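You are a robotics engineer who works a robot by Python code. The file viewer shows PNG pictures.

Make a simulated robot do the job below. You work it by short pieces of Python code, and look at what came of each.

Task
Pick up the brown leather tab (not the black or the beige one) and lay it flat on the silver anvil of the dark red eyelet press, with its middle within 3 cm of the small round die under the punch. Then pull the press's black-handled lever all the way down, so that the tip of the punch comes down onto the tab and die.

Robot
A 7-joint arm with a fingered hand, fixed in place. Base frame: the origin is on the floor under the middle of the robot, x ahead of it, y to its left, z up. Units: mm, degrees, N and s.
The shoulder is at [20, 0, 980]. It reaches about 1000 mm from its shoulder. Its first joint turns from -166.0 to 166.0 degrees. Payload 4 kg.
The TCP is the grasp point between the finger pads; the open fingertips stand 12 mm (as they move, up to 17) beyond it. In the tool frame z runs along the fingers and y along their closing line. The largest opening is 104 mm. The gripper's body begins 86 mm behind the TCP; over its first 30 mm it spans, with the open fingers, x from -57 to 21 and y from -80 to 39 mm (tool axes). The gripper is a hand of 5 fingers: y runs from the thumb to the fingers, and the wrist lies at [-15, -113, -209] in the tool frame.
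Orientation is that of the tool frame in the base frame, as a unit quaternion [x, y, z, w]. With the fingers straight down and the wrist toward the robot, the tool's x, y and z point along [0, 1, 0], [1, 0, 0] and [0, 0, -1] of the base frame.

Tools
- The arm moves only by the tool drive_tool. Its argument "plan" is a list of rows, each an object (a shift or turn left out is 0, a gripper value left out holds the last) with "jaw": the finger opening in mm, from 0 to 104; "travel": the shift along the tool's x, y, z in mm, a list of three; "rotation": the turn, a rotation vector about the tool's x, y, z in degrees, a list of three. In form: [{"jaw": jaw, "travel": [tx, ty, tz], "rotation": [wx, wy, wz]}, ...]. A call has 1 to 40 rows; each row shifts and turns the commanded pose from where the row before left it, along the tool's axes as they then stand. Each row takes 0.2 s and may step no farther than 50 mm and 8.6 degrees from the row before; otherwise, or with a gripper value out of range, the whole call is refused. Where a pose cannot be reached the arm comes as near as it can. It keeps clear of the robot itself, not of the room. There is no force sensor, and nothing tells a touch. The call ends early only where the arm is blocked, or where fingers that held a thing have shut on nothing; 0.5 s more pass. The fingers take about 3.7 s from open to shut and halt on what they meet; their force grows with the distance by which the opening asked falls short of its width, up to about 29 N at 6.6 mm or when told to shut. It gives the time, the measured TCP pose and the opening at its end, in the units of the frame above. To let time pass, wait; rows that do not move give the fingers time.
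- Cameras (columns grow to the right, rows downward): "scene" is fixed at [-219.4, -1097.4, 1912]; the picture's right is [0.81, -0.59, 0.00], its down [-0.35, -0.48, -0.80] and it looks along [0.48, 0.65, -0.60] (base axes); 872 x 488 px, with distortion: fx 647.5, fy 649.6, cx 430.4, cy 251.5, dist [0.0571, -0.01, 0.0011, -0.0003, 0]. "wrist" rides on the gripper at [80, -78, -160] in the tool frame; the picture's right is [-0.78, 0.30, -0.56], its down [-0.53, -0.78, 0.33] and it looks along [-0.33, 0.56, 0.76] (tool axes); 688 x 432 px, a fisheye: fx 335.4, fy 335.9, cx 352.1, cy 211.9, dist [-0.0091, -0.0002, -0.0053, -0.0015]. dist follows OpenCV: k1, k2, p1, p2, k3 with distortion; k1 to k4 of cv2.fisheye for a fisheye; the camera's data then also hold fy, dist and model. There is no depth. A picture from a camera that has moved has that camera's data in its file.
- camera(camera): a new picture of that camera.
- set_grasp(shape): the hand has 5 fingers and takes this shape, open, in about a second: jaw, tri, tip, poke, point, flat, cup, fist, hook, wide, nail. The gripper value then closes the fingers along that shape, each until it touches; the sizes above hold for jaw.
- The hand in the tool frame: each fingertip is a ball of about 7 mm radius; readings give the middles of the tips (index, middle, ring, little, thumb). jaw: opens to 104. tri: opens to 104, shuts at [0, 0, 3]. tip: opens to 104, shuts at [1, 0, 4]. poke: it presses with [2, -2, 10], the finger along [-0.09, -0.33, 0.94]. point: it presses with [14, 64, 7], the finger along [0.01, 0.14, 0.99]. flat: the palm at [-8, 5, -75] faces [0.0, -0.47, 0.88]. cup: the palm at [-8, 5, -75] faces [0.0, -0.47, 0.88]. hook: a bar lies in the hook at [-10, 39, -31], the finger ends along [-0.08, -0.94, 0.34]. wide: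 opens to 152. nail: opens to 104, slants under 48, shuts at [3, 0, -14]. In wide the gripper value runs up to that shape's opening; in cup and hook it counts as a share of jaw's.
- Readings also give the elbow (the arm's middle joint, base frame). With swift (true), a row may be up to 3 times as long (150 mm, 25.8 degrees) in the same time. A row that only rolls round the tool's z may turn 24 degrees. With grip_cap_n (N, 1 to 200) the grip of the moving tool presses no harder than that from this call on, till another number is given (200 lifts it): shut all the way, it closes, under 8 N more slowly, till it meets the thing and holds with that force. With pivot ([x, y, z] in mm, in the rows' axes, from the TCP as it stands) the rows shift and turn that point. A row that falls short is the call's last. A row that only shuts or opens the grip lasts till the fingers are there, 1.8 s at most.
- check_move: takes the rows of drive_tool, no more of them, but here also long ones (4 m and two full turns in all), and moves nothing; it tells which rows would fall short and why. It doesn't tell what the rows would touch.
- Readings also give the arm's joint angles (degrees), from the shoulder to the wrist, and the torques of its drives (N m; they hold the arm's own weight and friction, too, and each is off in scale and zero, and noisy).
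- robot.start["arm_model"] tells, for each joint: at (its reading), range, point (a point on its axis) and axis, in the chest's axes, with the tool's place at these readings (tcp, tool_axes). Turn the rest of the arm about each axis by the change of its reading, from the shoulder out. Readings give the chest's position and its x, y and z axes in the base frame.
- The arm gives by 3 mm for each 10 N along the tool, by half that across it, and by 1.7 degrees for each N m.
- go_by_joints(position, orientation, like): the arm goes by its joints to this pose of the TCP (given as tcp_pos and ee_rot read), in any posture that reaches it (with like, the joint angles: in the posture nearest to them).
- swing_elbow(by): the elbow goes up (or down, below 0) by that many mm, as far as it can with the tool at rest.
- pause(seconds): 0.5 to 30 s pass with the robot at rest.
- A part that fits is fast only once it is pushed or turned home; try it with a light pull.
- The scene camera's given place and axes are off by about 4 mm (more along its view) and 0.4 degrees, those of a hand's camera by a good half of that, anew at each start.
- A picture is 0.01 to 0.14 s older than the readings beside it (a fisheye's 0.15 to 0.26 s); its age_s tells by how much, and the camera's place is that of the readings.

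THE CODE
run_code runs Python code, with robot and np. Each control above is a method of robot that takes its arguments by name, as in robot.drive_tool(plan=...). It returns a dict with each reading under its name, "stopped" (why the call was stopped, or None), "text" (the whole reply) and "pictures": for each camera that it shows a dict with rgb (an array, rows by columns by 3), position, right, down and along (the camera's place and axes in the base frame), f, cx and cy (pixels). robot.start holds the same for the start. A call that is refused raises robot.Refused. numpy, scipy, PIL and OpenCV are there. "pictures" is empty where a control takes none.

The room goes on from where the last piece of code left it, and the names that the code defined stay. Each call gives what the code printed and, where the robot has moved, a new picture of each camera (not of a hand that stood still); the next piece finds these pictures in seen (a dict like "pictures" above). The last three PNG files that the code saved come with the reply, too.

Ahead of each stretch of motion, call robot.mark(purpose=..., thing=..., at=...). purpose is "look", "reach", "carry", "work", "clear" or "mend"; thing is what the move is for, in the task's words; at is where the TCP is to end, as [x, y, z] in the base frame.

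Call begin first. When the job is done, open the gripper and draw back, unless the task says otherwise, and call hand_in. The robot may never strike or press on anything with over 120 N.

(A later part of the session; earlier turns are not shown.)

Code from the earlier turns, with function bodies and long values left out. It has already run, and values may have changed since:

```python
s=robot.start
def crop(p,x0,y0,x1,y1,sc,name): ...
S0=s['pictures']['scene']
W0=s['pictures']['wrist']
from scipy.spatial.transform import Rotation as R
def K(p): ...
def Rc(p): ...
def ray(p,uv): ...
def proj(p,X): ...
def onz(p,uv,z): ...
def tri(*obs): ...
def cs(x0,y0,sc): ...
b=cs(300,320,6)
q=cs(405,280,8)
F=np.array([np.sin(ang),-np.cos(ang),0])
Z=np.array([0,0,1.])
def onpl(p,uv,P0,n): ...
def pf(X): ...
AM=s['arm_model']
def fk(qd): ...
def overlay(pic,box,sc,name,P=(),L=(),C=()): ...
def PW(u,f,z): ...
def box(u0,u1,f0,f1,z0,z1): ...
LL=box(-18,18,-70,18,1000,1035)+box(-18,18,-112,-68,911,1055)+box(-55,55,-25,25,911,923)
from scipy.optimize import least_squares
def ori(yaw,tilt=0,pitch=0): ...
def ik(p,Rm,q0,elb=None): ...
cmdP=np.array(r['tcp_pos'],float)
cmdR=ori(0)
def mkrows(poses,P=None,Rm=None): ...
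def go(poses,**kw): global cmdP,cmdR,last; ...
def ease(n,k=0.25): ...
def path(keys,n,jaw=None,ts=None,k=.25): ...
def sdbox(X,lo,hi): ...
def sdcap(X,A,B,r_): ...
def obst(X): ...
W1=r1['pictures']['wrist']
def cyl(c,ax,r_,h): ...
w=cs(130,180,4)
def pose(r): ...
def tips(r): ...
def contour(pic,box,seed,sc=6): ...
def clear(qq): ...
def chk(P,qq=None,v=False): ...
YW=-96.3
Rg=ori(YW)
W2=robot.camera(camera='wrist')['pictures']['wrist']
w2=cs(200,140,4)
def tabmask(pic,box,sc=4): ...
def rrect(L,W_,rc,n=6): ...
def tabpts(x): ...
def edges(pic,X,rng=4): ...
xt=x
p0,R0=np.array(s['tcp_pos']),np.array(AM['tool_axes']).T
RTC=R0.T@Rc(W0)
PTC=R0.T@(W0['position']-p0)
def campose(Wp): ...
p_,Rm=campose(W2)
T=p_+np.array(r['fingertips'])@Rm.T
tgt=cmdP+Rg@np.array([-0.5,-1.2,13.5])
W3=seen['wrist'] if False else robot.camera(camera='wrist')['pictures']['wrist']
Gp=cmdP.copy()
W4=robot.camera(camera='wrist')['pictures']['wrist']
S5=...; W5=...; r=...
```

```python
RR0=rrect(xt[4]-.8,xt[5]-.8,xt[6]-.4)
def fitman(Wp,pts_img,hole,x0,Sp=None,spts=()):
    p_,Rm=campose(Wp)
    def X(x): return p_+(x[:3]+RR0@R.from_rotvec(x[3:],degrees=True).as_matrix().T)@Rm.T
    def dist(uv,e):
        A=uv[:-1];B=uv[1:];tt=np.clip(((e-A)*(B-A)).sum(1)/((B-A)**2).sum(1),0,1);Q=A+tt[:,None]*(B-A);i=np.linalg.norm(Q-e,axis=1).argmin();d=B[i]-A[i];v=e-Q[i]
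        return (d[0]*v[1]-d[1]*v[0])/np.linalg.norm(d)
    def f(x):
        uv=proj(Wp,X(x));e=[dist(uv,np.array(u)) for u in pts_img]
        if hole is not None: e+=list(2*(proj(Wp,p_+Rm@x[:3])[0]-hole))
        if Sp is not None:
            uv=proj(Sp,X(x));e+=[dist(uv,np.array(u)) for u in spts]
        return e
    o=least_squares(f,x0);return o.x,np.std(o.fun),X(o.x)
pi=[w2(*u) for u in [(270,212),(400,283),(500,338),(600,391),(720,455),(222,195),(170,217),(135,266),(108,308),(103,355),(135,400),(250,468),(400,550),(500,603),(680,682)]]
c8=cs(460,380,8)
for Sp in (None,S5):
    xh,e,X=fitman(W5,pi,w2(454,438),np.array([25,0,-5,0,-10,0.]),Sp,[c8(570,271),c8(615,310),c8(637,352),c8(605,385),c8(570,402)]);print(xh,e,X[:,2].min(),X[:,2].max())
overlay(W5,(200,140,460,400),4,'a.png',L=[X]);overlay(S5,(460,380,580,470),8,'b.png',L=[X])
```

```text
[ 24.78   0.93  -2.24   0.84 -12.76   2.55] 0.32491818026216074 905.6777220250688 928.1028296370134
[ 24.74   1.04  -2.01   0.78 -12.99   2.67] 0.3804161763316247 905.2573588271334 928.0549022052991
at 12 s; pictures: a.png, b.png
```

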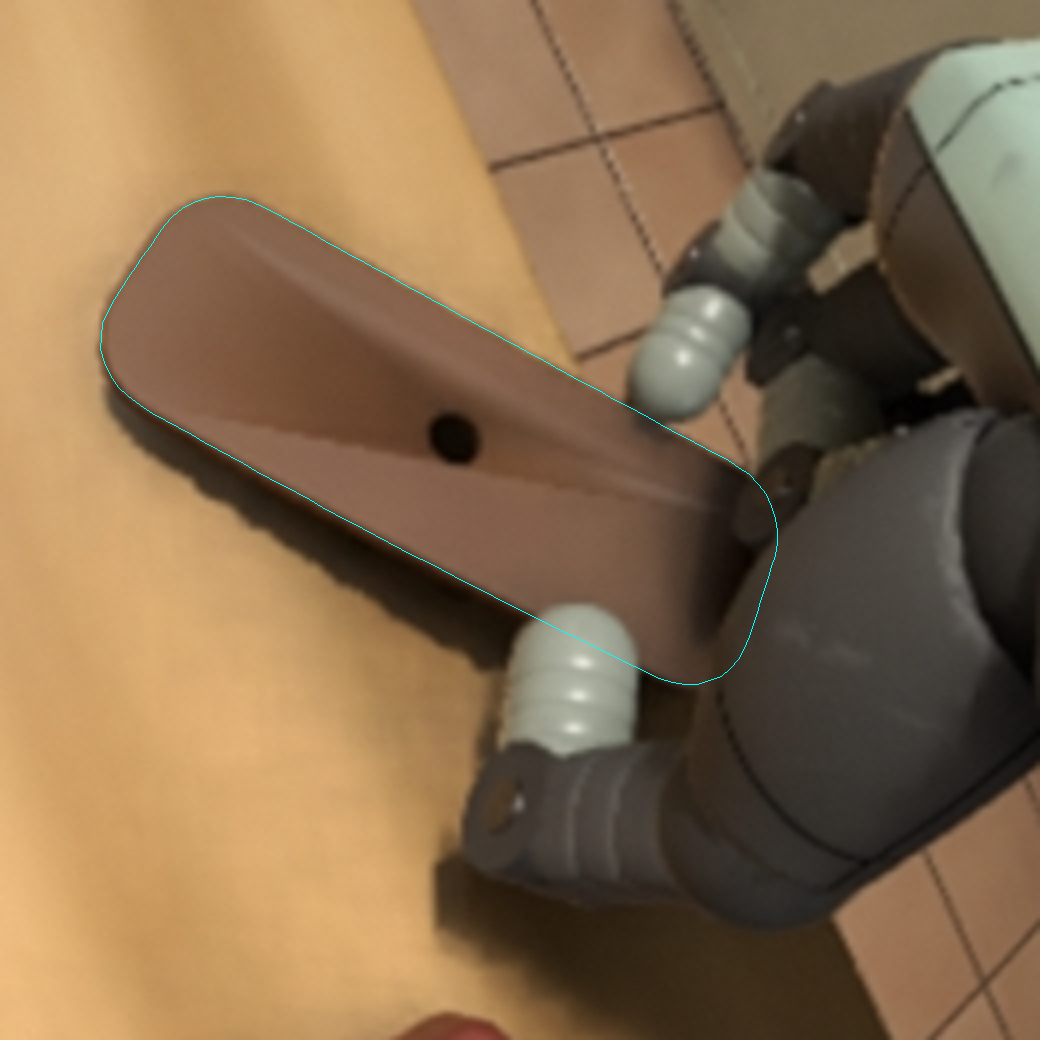

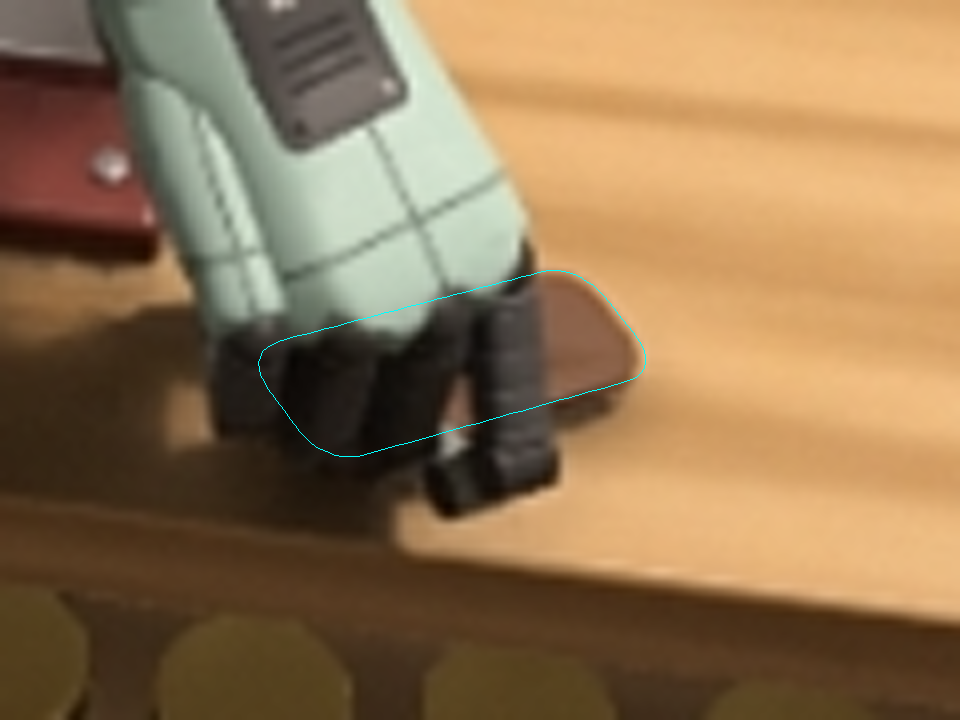

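```python
print(pf(cmdP))
k1=[*PW(100,110,934),-76,11,0]
P3=path([[*cmdP,YW,0,0],k1],6)
P4=path([k1,[*PW(75,98,938),-20,13,0],[*PW(40,62,936),48.5,13,0]],22)
chk(P3+P4+[(PW(33,0,925),ori(48.5,13),None)]);print(robot.check_move(plan=mkrows(P3+P4+[(PW(33,0,920),ori(48.5,13),None)]))['text'])
r=go(P3)
W6=robot.camera(camera='wrist')['pictures']['wrist'];S6=robot.camera(camera='scene')['pictures']['scene']
def held(Wp,x):
    p_,Rm=campose(Wp);return p_+(x[:3]+RR0@R.from_rotvec(x[3:],degrees=True).as_matrix().T)@Rm.T
overlay(W6,(200,140,460,400),4,'a.png',L=[held(W6,xh)]);overlay(S6,(440,360,580,470),7,'b.png',L=[held(W6,xh)])
```

```text
[106.7  113.77 914.5 ]
{'fore': ('ram', 44), 'wrist': ('ram', 26), 'flange': ('head', 27), 'cam': ('head', 49), 'hand': ('head', 4)} [-90. -82. -79.  62. -48. 102. -62.] 63.35613624582858 7.170202130035259
every row is in reach
fingertips at the last pose, as now bent (base frame): [[397.0, -400.0, 933.0], [396.0, -433.0, 973.0], [407.0, -446.0, 976.0], [416.0, -455.0, 979.0], [366.0, -434.0, 935.0]]
clock: 13.7
tcp_pos: [354.5, -541.9, 934.2]
ee_rot: [0.988, 0.121, 0.096, -0.012]
finger_gap: 29.6
shape: nail
fingertips: [[1.7, 21.7, -12.7], [-9.3, -3.8, -56.6], [-24.6, -4.3, -64.2], [-37.0, -5.6, -69.5], [3.0, -23.9, -14.8]]
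joint angles: [-74.8, -49.6, -107.8, 90.3, -77.3, 47.2, 67.4]
joint torques: [0.72, 15.93, 6.49, -6.48, -0.44, -0.71, -0.03]
elbow: [-55.8, -277.9, 1226.9]
joints allow a turn about the tool's z of: [120.0, -150.0]
chest position: [0.5, 0.6, 980.7]
chest axes: [[1.0, 0.0, 0.0], [0.0, 1.0, 0.0], [0.0, 0.0, 1.0]]
cmd [ 353.82 -542.93  934.  ] err [0.68 1.03 0.2 ] [0.02 0.1  0.04]
at 14 s; pictures: scene, wrist, a.png, b.png
```

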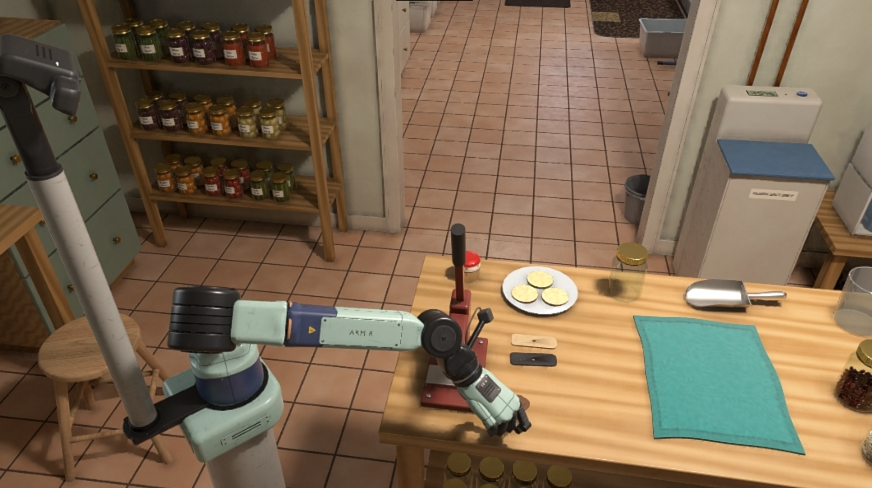

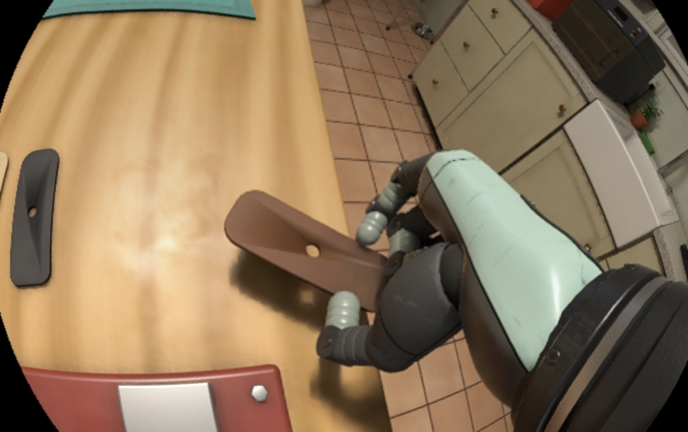

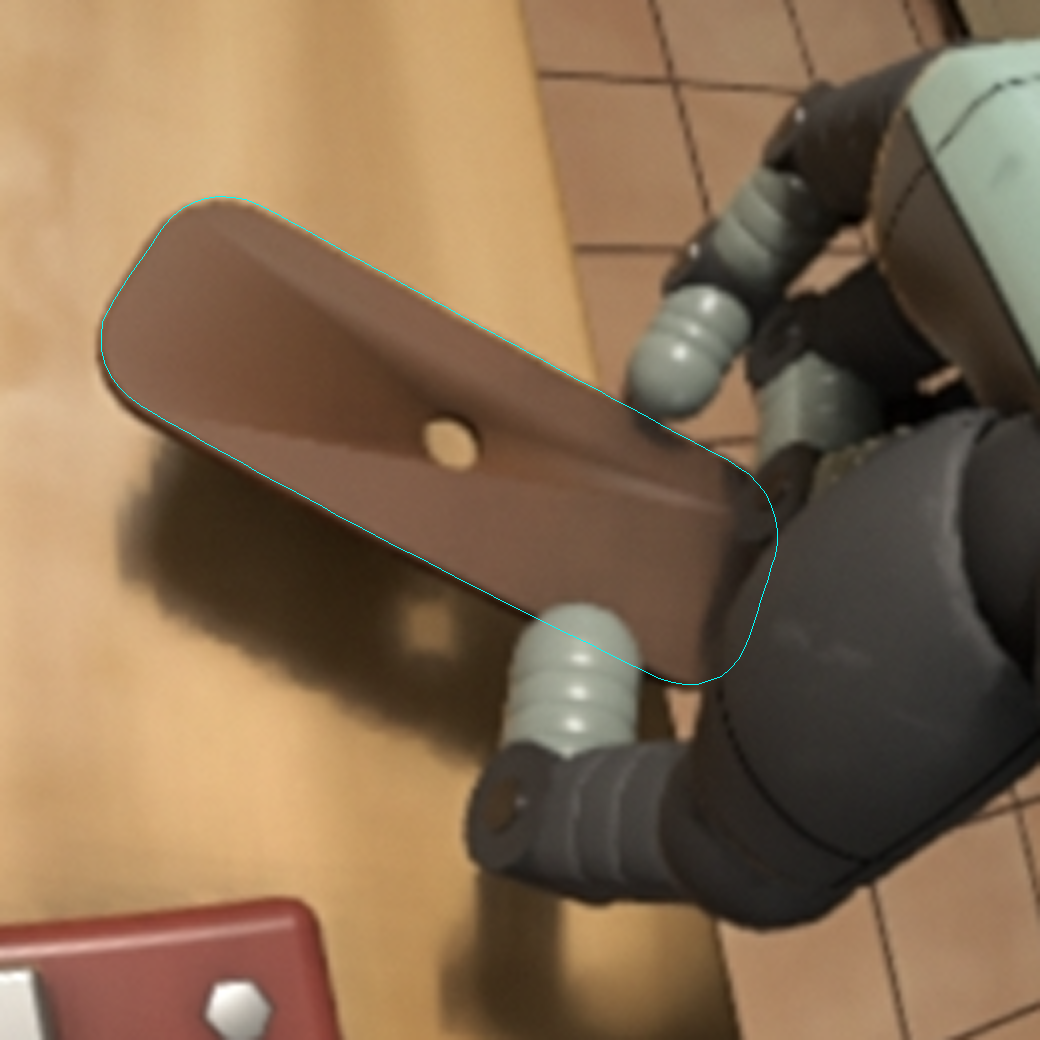

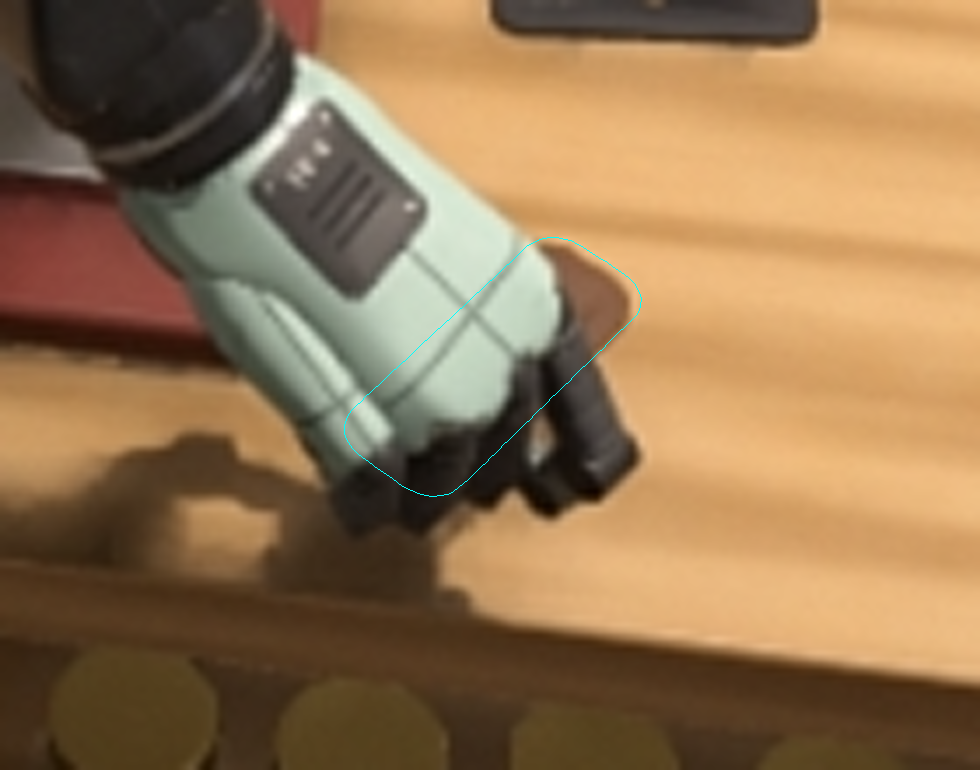

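```python
P4=path([k1,[*PW(75,98,938),-18,14.5,0],[*PW(40,55,934),49,14.5,0]],22,k=.2)
chk(P4)
r=go(P4)
W7=robot.camera(camera='wrist')['pictures']['wrist'];S7=robot.camera(camera='scene')['pictures']['scene']
overlay(W7,(140,60,480,400),3,'a.png',L=[held(W7,xh)]+LL);crop(W7,140,60,480,400,3,'b.png');overlay(S7,(400,300,560,470),6,'c.png',L=[held(W7,xh)])
```

```text
{'fore': ('ram', 97), 'wrist': ('ram', 69), 'flange': ('head', 61), 'cam': ('ram', 53), 'hand': ('head', 10)} [-91. -81. -79.  52. -48. 109. -68.] 6.1307613758723 6.9023726807035075
clock: 18.4
tcp_pos: [348.4, -461.4, 934.7]
ee_rot: [0.347, 0.93, 0.046, -0.116]
finger_gap: 29.4
shape: nail
fingertips: [[1.7, 21.7, -12.7], [-9.3, -3.8, -56.6], [-24.6, -4.3, -64.2], [-37.0, -5.6, -69.5], [2.0, -23.5, -13.6]]
joint angles: [-90.6, -70.5, -100.5, 52.5, -29.2, 102.5, -76.4]
joint torques: [-0.23, 21.53, 6.66, -3.42, 0.83, 0.21, -0.02]
elbow: [22.0, -356.0, 1108.8]
joints allow a turn about the tool's z of: [210.0, -20.0]
chest position: [0.5, 0.6, 980.7]
chest axes: [[1.0, 0.0, 0.0], [0.0, 1.0, 0.0], [0.0, 0.0, 1.0]]
cmd [ 348.16 -461.73  934.  ] err [0.24 0.33 0.7 ] [-0.27 -0.17 -0.11]
at 18 s; pictures: scene, wrist, a.png, b.png, c.png
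```

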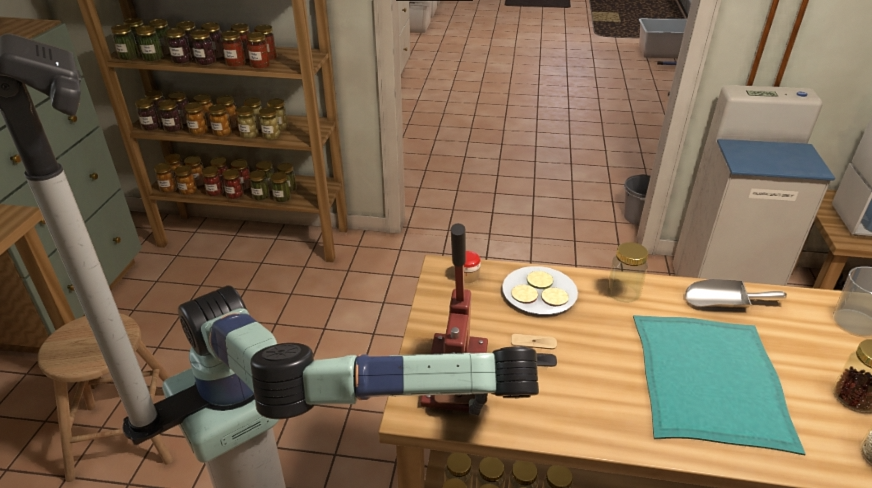

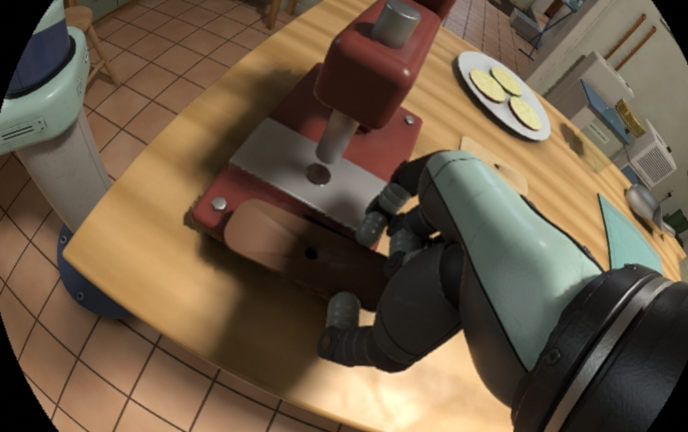

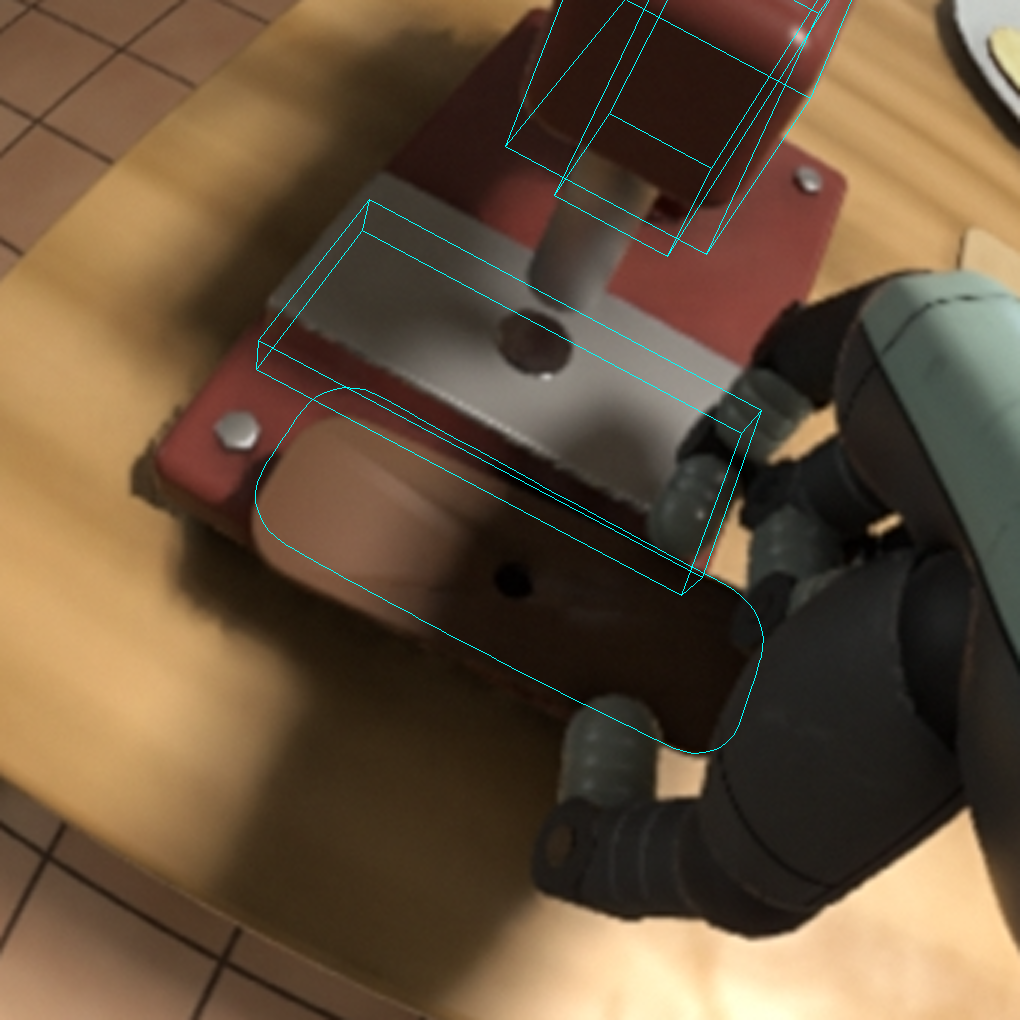

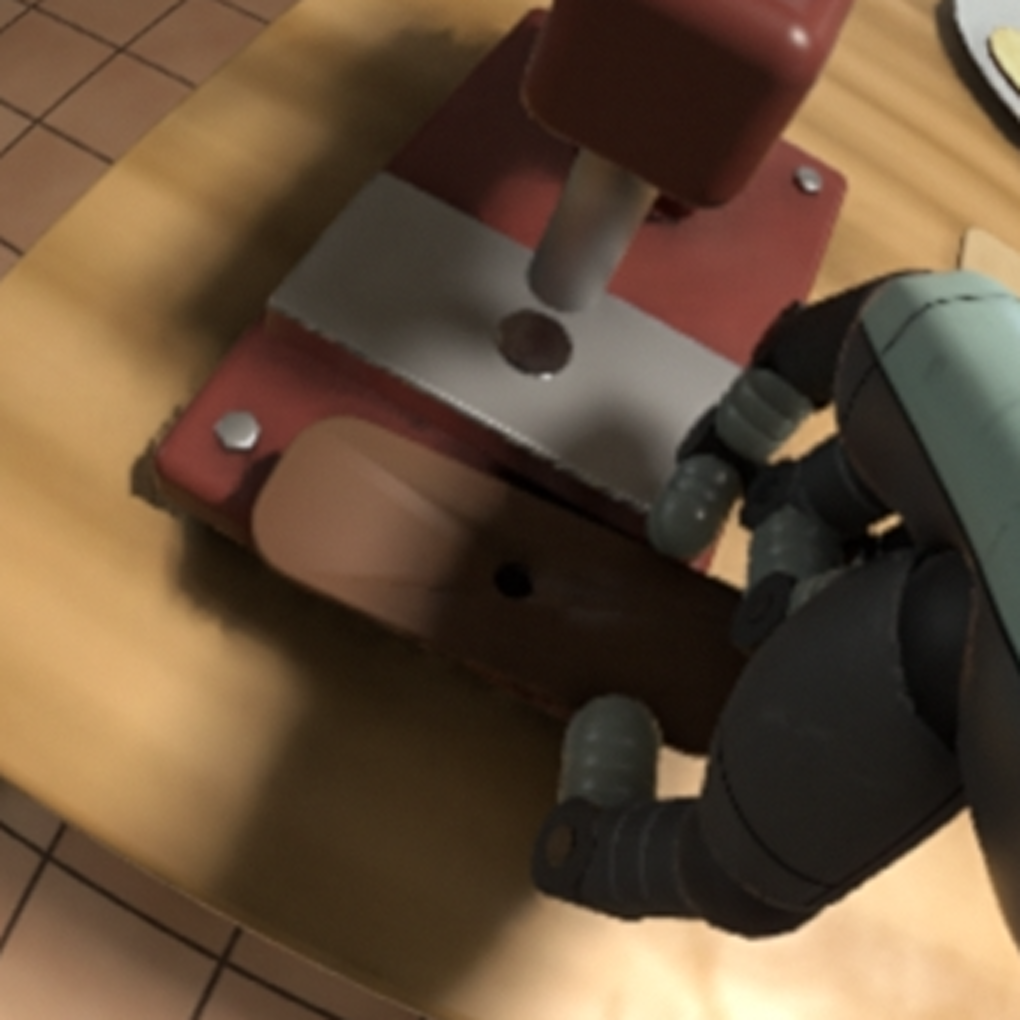

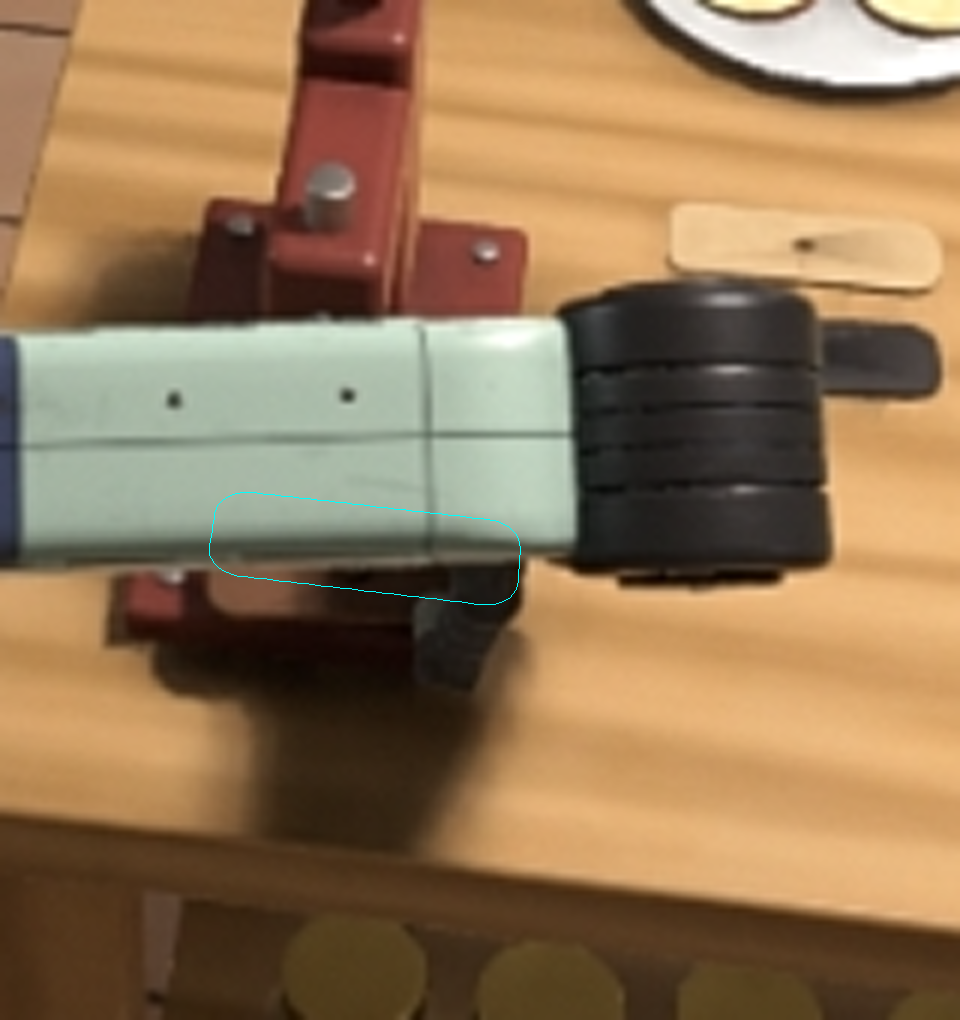

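```python
w7=cs(140,60,3)
for n,ob in {'die':[(S0,q(392,767)),(W0,b(454,417)),(W7,w7(535,342))],
 'anvFL':[(S0,q(165,823)),(W0,b(362,542)),(W7,w7(268,302))],'anvBL':[(S0,q(196,679)),(W0,b(303,430)),(W7,w7(383,171))],
 'boltFL':[(S0,q(187,925)),(W0,b(393,583)),(W7,w7(237,429))],'boltFR':[(S0,q(550,965)),(W1,w(360,978)),(W6,w2(238,1010))],
 'boltBR':[(S0,q(607,494)),(W7,w7(808,178))],'anvFR':[(S0,q(600,866)),(W6,(208.5,382.5))],'anvBR':[(S0,q(614,718)),(W6,(118.5,385))],
 'punch':[(S0,q(393,703)),(W0,b(490,422)),(W7,w7(563,283))],'ramtop':[(S0,q(401,400)),(W0,b(697,440)),(W7,(403,8))]}.items():
    X,e=tri(*ob);print(n,X,pf(X),e, pf(tri(*ob[1:])[0]) if len(ob)>2 else '')
pi=[w7(*u) for u in [(345,417),(310,430),(280,465),(256,503),(256,545),(300,585),(400,632),(400,435),(480,470),(620,532),(720,578),(690,752)]]
xh7,e,X=fitman(W7,pi,w7(513,579),xh);print(xh7,e,X[:,2].min(),X[:,2].max(),pf(X.mean(0)),campose(W7)[0])
g=dict(W7);g['rgb']=(255*(W7['rgb']/255.)**.5).astype(np.uint8)
overlay(g,(200,140,460,400),4,'a.png',L=[X]);crop(g,280,0,470,200,5,'b.png');crop(W6,0,340,320,432,4,'c.png')
```

```text
die [ 357.3 -392.9  929.4] [ -0.75  -1.22 929.4 ] [3.1, 0.4, 3.0] [ -1.49  -2.44 932.2 ]
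anvFL [ 301.6 -371.8  927.1] [-55.67  21.81 927.1 ] [3.5, 0.8, 3.4] [-56.27  20.17 930.4 ]
anvBL [ 336.3 -335.5  925.2] [-55.49 -28.4  925.2 ] [3.0, 1.7, 3.7] [-56.66 -29.64 927.7 ]
boltFL [ 290.4 -396.4  919.1] [-46.86  47.37 919.1 ] [3.0, 1.0, 3.0] [-47.39  45.94 922.4 ]
boltFR [ 353.5 -460.4  916.2] [ 42.96  50.36 916.2 ] [0.3, 0.6, 0.7] [ 41.67  50.89 910.9 ]
boltBR [ 460.  -351.3  931.2] [  45.11 -102.09  931.2 ] [2.9, 2.9] 
anvFR [ 378.6 -447.8  924.1] [ 52.5   23.94 924.1 ] [0.9, 0.9] 
anvBR [ 413.1 -412.7  924.6] [ 53.36 -25.27 924.6 ] [0.5, 0.5] 
punch [ 357.2 -392.4  951.5] [ -1.16  -1.52 951.5 ] [2.6, 0.1, 2.7] [ -1.77  -2.59 953.7 ]
ramtop [ 357.  -393.  1055.9] [  -0.89   -0.94 1055.9 ] [3.1, 1.6, 2.5] [  -1.47   -3.29 1057.6 ]
[ 24.35  -0.48   0.35  -1.92 -21.98   1.58] 0.46729027150397906 933.2137391111977 947.0965442082849 [ 16.61  54.31 940.11] [ 350.09 -460.61  934.48]
at 18 s; pictures: a.png, b.png, c.png
```

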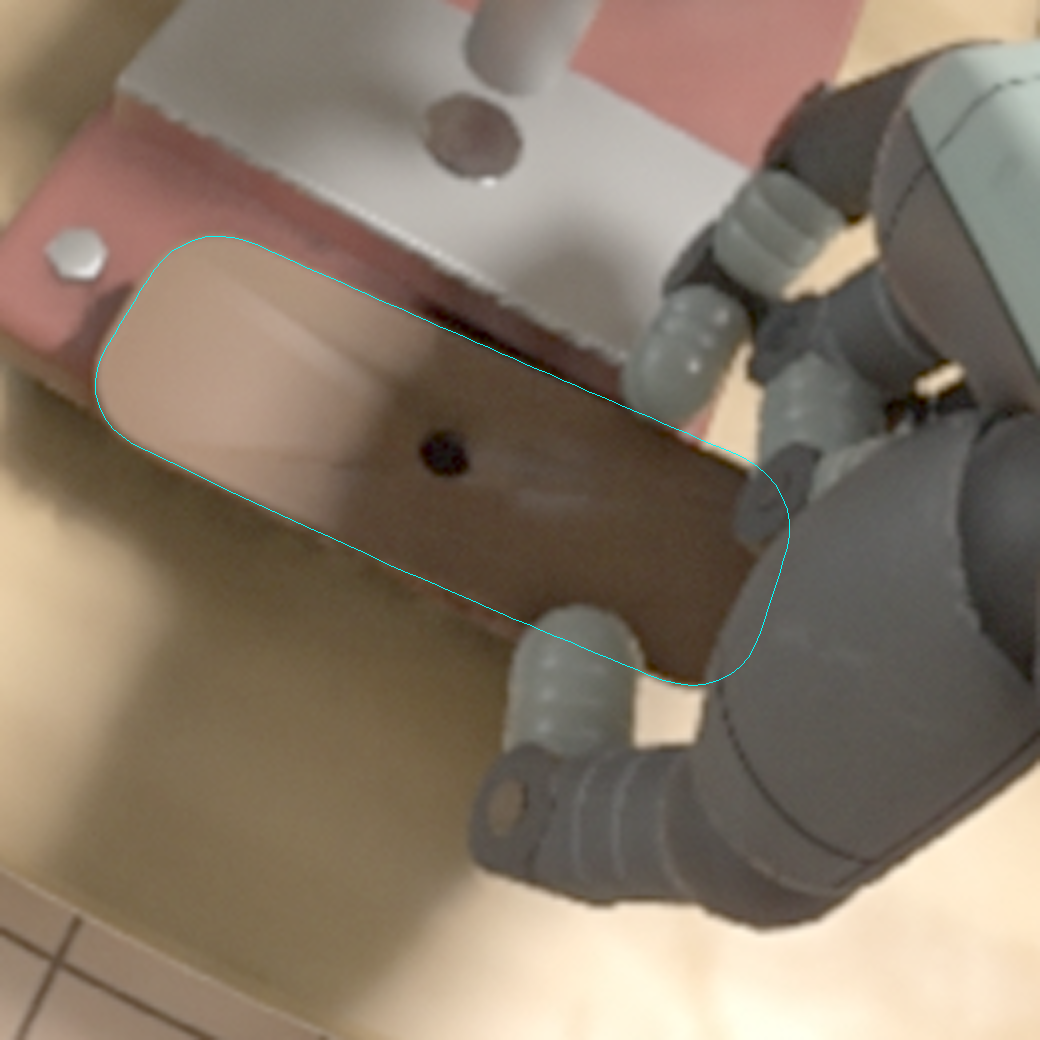

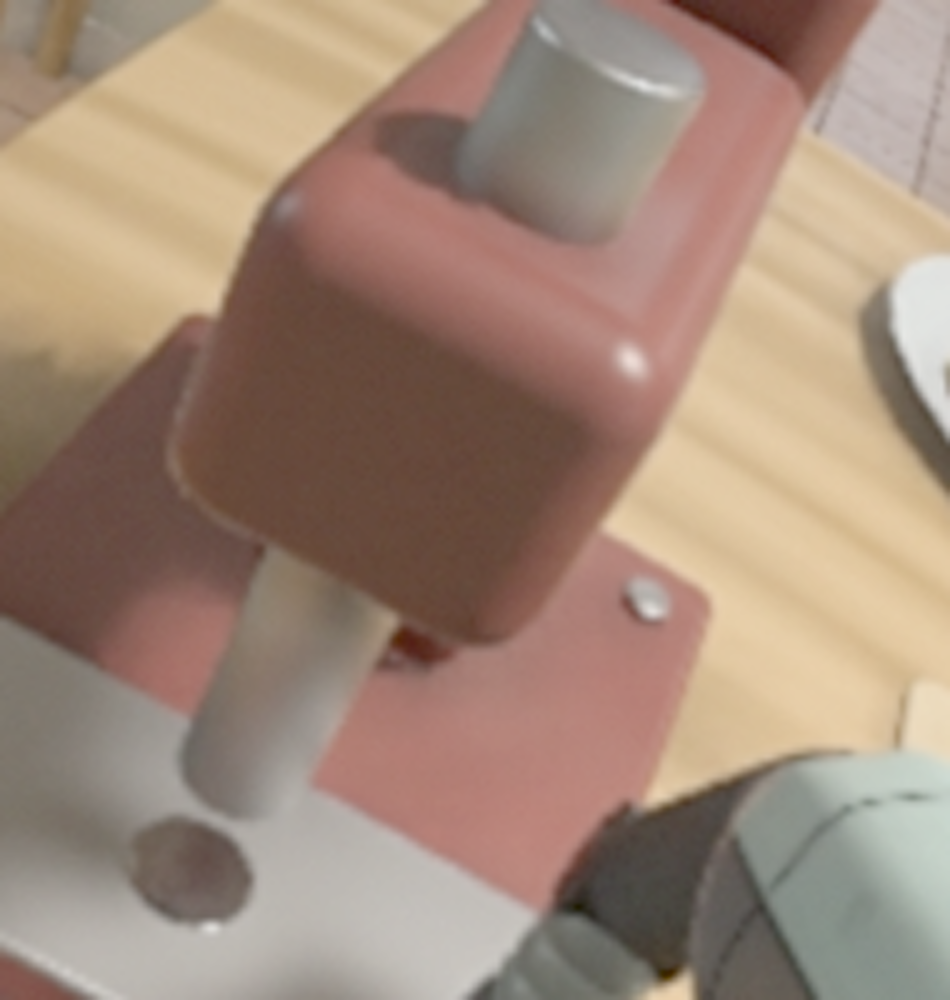

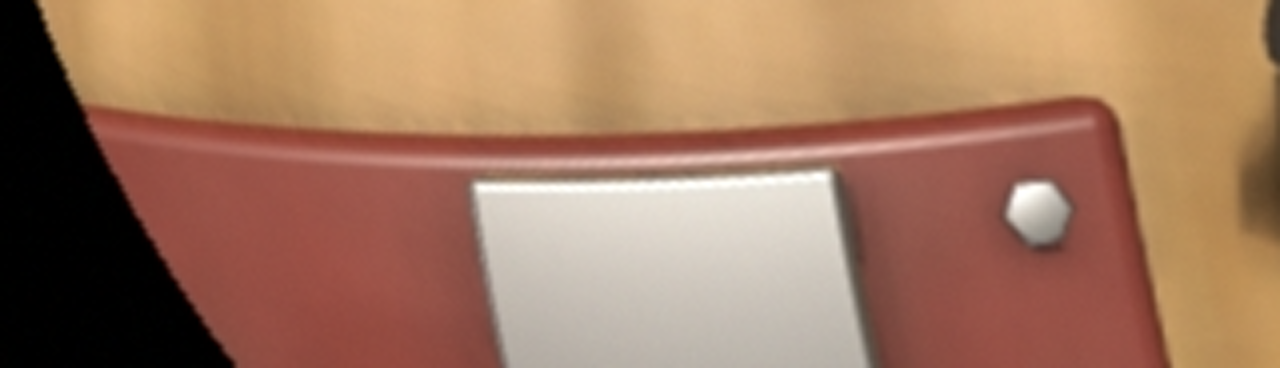

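```python
c6=cs(0,340,4);b7=cs(280,0,5)
# params: x,y,zanvil,yaw, aU,aF,aB, bU,bF,bB,bz, diez,punchz,ramz
def model(m):
    x,y,z,yw,aU,aF,aB,bU,bF,bB,bz,dz,pz,rz=m;u=np.array([np.cos(np.radians(yw)),np.sin(np.radians(yw)),0]);f=np.array([u[1],-u[0],0]);O=np.array([x,y,z])
    P=lambda a_,b_,c_:O+u*a_+f*b_+Z*c_
    return {'die':P(0,0,dz),'anvFL':P(-aU,aF,0),'anvFR':P(aU,aF,0),'anvBL':P(-aU,-aB,0),'anvBR':P(aU,-aB,0),'boltFL':P(-bU,bF,bz),'boltFR':P(bU,bF,bz),'boltBL':P(-bU,-bB,bz),'boltBR':P(bU,-bB,bz),'punch':P(0,0,pz),'ramtop':P(0,0,rz)}
OBS={'S0':{'die':q(392,767),'anvFL':q(165,823),'anvBL':q(196,679),'anvFR':q(600,866),'anvBR':q(614,718),'boltFL':q(187,925),'boltFR':q(550,965),'boltBR':q(607,494),'boltBL':q(279,460),'ramtop':q(401,400),'punch':q(393,703)},
'W0':{'die':b(454,417),'anvFL':b(362,542),'anvBL':b(305,430),'boltFL':b(393,583),'punch':b(492,422),'ramtop':b(697,440)},
'W1':{'boltFR':w(360,978)},
'W6':{'boltFR':c6(1038,212),'anvFR':c6(832,171),'anvBR':c6(472,183)},
'W7':{'die':w2(474,137),'anvFL':w2(117,82),'anvBL':w7(383,171),'boltFL':w2(77,253),'boltBR':b7(648,597),'punch':b7(243,772),'ramtop':b7(618,43)}}
PICS={'S0':S0,'W0':W0,'W1':W1,'W6':W6,'W7':W7}
def adj(pic,d):
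    p_=dict(pic);Rr=R.from_rotvec(d[3:],degrees=True).as_matrix();p_['position']=pic['position']+d[:3]
    for k_ in('right','down','along'):p_[k_]=Rr@pic[k_]
    return p_
def BA():
    names=list(OBS)
    def f(x):
        M=model(x[:14]);e=[]
        for i,n in enumerate(names):
            d=x[14+6*i:20+6*i];pc=adj(PICS[n],d);sg=(4,.4) if n[0]=='S' else (2.5,.3)
            e+=[*(d[:3]/sg[0]),*(d[3:]/sg[1])]
            for k_,uv in OBS[n].items(): e+=list((proj(pc,M[k_])[0]-uv)/.4)
        return e
    o=least_squares(f,np.r_[357,-393,927,-43.5,55,25,25,45,48,118,-7,1,22,128,np.zeros(6*len(names))])
    print(o.x[:14],np.std(o.fun));print(np.sqrt(np.diag(np.linalg.inv(o.jac.T@o.jac)))[:14])
    M=model(o.x[:14]);out={}
    for i,n in enumerate(names):
        d=o.x[14+6*i:20+6*i];pc=adj(PICS[n],d);out[n]=d
        back=PICS[n]['position']+Rc(PICS[n])@Rc(pc).T@(o.x[:3]-pc['position']);print(n,d,'anvil centre as seen',back,pf(back))
    return o.x,out
xb,ADJ=BA()
```

```text
[ 357.01 -391.93  927.71  -44.45   54.56   23.2    25.77   45.12   49.61
  115.84   -7.31    2.47   24.86  128.5 ] 0.5902887958915941
[1.52 1.57 2.18 0.21 0.3  0.6  0.66 0.29 0.66 1.18 0.63 0.81 0.75 0.81]
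S0 [ 1.44 -2.03  0.64  0.23 -0.    0.04] anvil centre as seen [ 356.11 -394.15  924.15] [ -0.75   0.51 924.15]
W0 [-0.25 -0.54 -0.5   0.07 -0.19 -0.24] anvil centre as seen [ 357.19 -391.69  928.51] [ -1.66  -2.02 928.51]
W1 [-0.27  2.12  0.47  0.11  0.02 -0.03] anvil centre as seen [ 357.34 -394.44  927.02] [  0.34  -0.13 927.02]
W6 [ 1.15  0.29  1.16  0.06 -0.05 -0.06] anvil centre as seen [ 355.64 -392.43  926.53] [ -2.27  -0.42 926.53]
W7 [-1.19 -1.07 -1.38  0.08  0.07  0.02] anvil centre as seen [ 358.47 -391.13  929.03] [ -1.12  -3.31 929.03]
at 18 s; pictures: none, as the robot has not moved
```

```python
Rt=R.from_rotvec(xh7[3:],degrees=True).as_matrix()
for yw,tl in((49,14.5),(47.5,25)):
    M=ori(yw,tl)@Rt;print(np.degrees(np.arctan2(-M[1,0],-M[0,0])),np.degrees(np.arcsin(M[2,:2])))
P5=path([[*cmdP,49,14.5,0],[*PW(37,44,935),48.3,21,0],[*PW(29,20,934),47.5,25,0],[*PW(21.5,-2.6,930),47.5,25,0]],8,k=.2)
for p_,R_,j in P5: print(pf(p_),np.degrees(np.arcsin(R_[2,0])))
chk(P5);ck=robot.check_move(plan=mkrows(P5))['text'];print(ck)
assert 'every row' in ck
robot.mark(purpose="carry",thing="brown leather tab",at=[float(v) for v in PW(21.5,-2.6,925)])
r=go(P5)
W8=robot.camera(camera='wrist')['pictures']['wrist'];S8=robot.camera(camera='scene')['pictures']['scene']
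def gam(Wp):
    g=dict(Wp);g['rgb']=(255*(Wp['rgb']/255.)**.55).astype(np.uint8);return g
overlay(gam(W8),(200,140,460,400),4,'a.png',L=[held(W8,xh7)]);crop(gam(S8),400,300,560,440,6,'b.png')
```

```text
-42.917136130408274 [-7.45  1.81]
-44.40363038053208 [3.04 1.47]
[ 39.55  53.17 934.25] 15.908096492248166
[ 38.24  48.18 934.77] 19.15256504498877
[ 36.17  41.38 935.06] 21.843921059657756
[ 33.19  32.4  934.95] 23.747307714157653
[ 29.75  22.23 934.24] 24.861896155823928
[ 26.28  11.88 932.82] 25.232800800858392
[ 22.89   1.62 930.87] 25.11173481147664
[ 21.5  -2.6 930. ] 25.0
{'fore': ('head', 87), 'wrist': ('head', 119), 'flange': ('head', 45), 'cam': ('head', 60), 'hand': ('head', 6)} [ -95.  -71. -102.   55.  -25.  104.  -65.] 11.010172061963488 3.2615732990625923
every row is in reach
fingertips at the last pose, as now bent (base frame): [[392.0, -393.0, 943.0], [396.0, -431.0, 978.0], [408.0, -444.0, 977.0], [417.0, -453.0, 977.0], [361.0, -427.0, 943.0]]
clock: 20.4
tcp_pos: [373.4, -406.6, 929.6]
ee_rot: [0.354, 0.91, 0.076, -0.201]
finger_gap: 29.4
shape: nail
fingertips: [[1.7, 21.7, -12.7], [-9.3, -3.8, -56.6], [-24.6, -4.3, -64.2], [-37.0, -5.6, -69.5], [2.0, -23.5, -13.6]]
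joint angles: [-95.2, -69.1, -105.9, 55.2, -22.3, 102.9, -66.9]
joint torques: [0.53, 21.89, 6.5, -3.66, 1.02, 0.14, 0.04]
elbow: [50.0, -355.2, 1116.2]
joints allow a turn about the tool's z of: [190.0, -20.0]
chest position: [0.5, 0.6, 980.7]
chest axes: [[1.0, 0.0, 0.0], [0.0, 1.0, 0.0], [0.0, 0.0, 1.0]]
cmd [ 374.39 -407.21  930.  ] err [-0.99  0.61 -0.4 ] [ 0.22 -0.18  0.06]
at 20 s; pictures: scene, wrist, a.png, b.png
```

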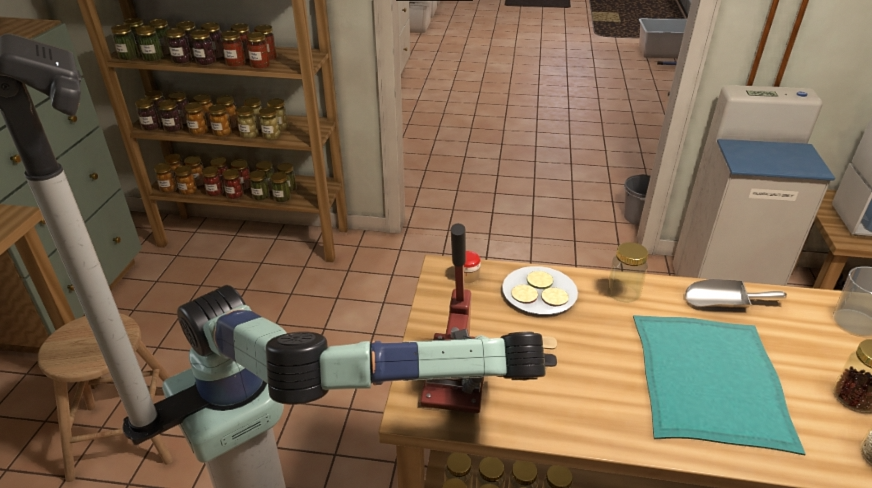

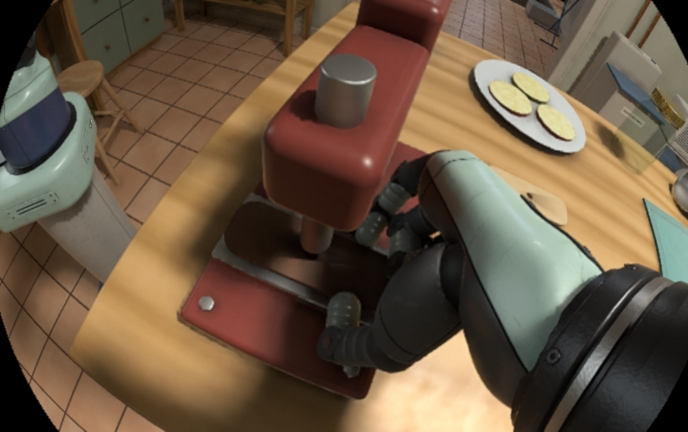

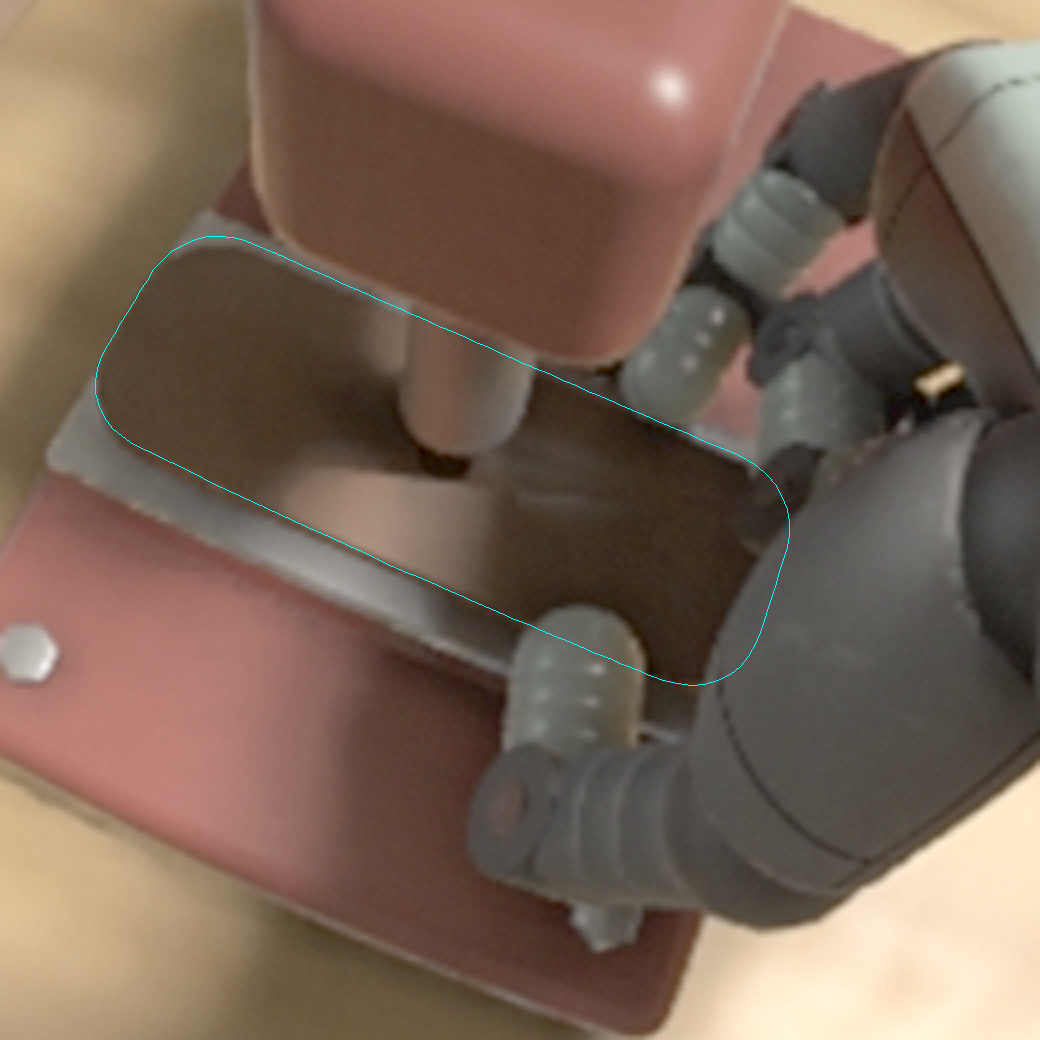

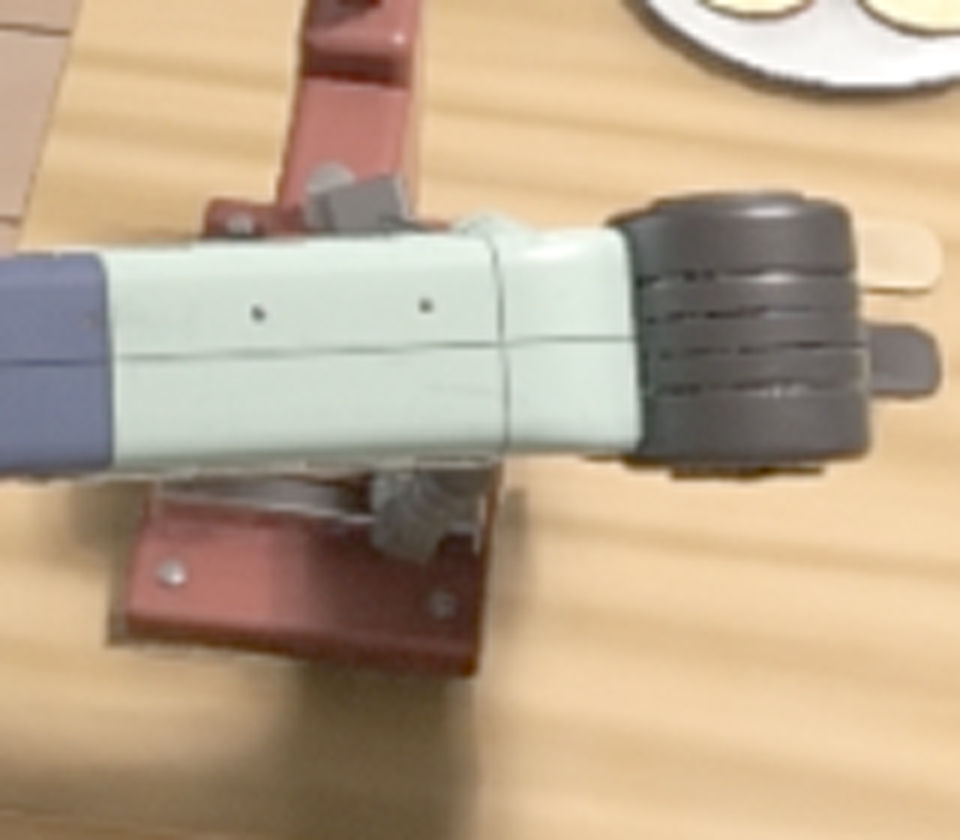

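```python
OBS['W8']={'anvFL':w2(46,457),'anvBL':w2(208,209),'boltFL':w2(27,652),'boltFR':w2(605,915),'punch':w2(464,395),'ramtop':(347.5,69)};PICS['W8']=W8
xb,ADJ=BA()
pi=[w2(*u) for u in [(215,245),(170,258),(130,315),(98,380),(112,430),(200,478),(300,526),(450,594),(330,282),(720,448)]]
xh8,e,X=fitman(W8,pi,w2(444,456),xh7);print(xh8,e,X[:,2].min(),X[:,2].max(),pf(X[:-1].mean(0)),campose(W8)[0])
```

```text
[ 357.99 -391.01  927.9   -44.66   54.54   24.25   25.03   44.98   50.61
  115.17   -7.23    1.53   24.27  127.91] 0.6734625341528196
[1.3  1.37 1.85 0.17 0.29 0.46 0.51 0.25 0.52 1.1  0.56 0.72 0.7  0.74]
S0 [ 0.77 -1.71  0.76  0.29  0.03 -0.08] anvil centre as seen [ 356.84 -393.34  923.84] [ -0.78  -0.59 923.84]
W0 [ 0.13 -0.38 -0.83  0.08 -0.13 -0.11] anvil centre as seen [ 357.42 -391.24  929.2 ] [ -1.81  -2.51 929.2 ]
W1 [-0.36  2.4   0.55  0.13  0.03 -0.03] anvil centre as seen [ 358.43 -393.86  927.09] [  0.73  -1.3  927.09]
W6 [ 1.18  0.31  2.02  0.09 -0.05 -0.24] anvil centre as seen [ 356.37 -391.72  925.81] [ -2.23  -1.43 925.81]
W7 [-1.06 -0.79 -1.62  0.18  0.01 -0.08] anvil centre as seen [ 358.94 -390.64  929.18] [ -1.11  -3.99 929.18]
W8 [-0.19 -0.87 -0.42 -0.02  0.27  0.33] anvil centre as seen [ 359.42 -390.31  928.5 ] [ -0.99  -4.56 928.5 ]
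[ 24.27  -0.96   0.05  -0.93 -23.73   2.22] 0.24690716332288606 939.379450413113 941.2620875721226 [ -1.25  -1.26 940.32] [ 373.88 -406.71  930.21]
at 20 s; pictures: none, as the robot has not moved
```

```python
tgt=cmdP-F*2.5-Z*5.8
r=go([(cmdP+(tgt-cmdP)*u,cmdR,None) for u in (.45,.8,1)])
robot.mark(purpose="clear",thing="brown leather tab",at=[float(v) for v in PW(70,30,990)])
r=go([(cmdP,cmdR,46)])
W9=robot.camera(camera='wrist')['pictures']['wrist']
overlay(gam(W9),(200,140,460,400),4,'a.png',L=[held(W9,xh8)])
```

```text
clock: 21.5
tcp_pos: [377.3, -403.1, 925.9]
ee_rot: [0.354, 0.91, 0.077, -0.201]
finger_gap: 29.2
shape: nail
fingertips: [[1.9, 20.9, -13.9], [-9.3, -3.8, -56.6], [-24.6, -4.3, -64.2], [-37.0, -5.6, -69.5], [2.1, -25.9, -13.9]]
joint angles: [-95.3, -69.4, -105.9, 55.6, -22.4, 102.2, -66.8]
joint torques: [-0.1, 20.06, 5.51, -3.21, 0.56, -0.08, -0.02]
elbow: [54.8, -352.8, 1113.3]
joints allow a turn about the tool's z of: [190.0, -20.0]
chest position: [0.5, 0.6, 980.7]
chest axes: [[1.0, 0.0, 0.0], [0.0, 1.0, 0.0], [0.0, 0.0, 1.0]]
cmd [ 376.11 -405.4   924.2 ] err [1.19 2.3  1.7 ] [ 0.12 -0.14  0.04]
clock: 22.9
tcp_pos: [377.6, -402.7, 926.2]
ee_rot: [0.354, 0.91, 0.075, -0.201]
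finger_gap: 47.4
shape: nail
fingertips: [[0.8, 31.1, -13.7], [-8.7, -4.1, -47.4], [-24.5, -7.0, -55.0], [-37.3, -7.4, -63.7], [0.9, -31.4, -14.0]]
joint angles: [-95.4, -69.3, -105.9, 55.6, -22.5, 102.2, -66.7]
joint torques: [0.96, 19.39, 4.38, -4.16, 0.06, -0.15, -0.2]
elbow: [53.3, -353.4, 1115.0]
joints allow a turn about the tool's z of: [190.0, -20.0]
chest position: [0.5, 0.7, 980.7]
chest axes: [[1.0, 0.0, 0.0], [0.0, 1.0, -0.0001], [0.0, 0.0001, 1.0]]
cmd [ 376.11 -405.4   924.2 ] err [1.49 2.7  2.  ] [ 0.33 -0.22  0.09]
at 23 s; pictures: scene, wrist, a.png
```

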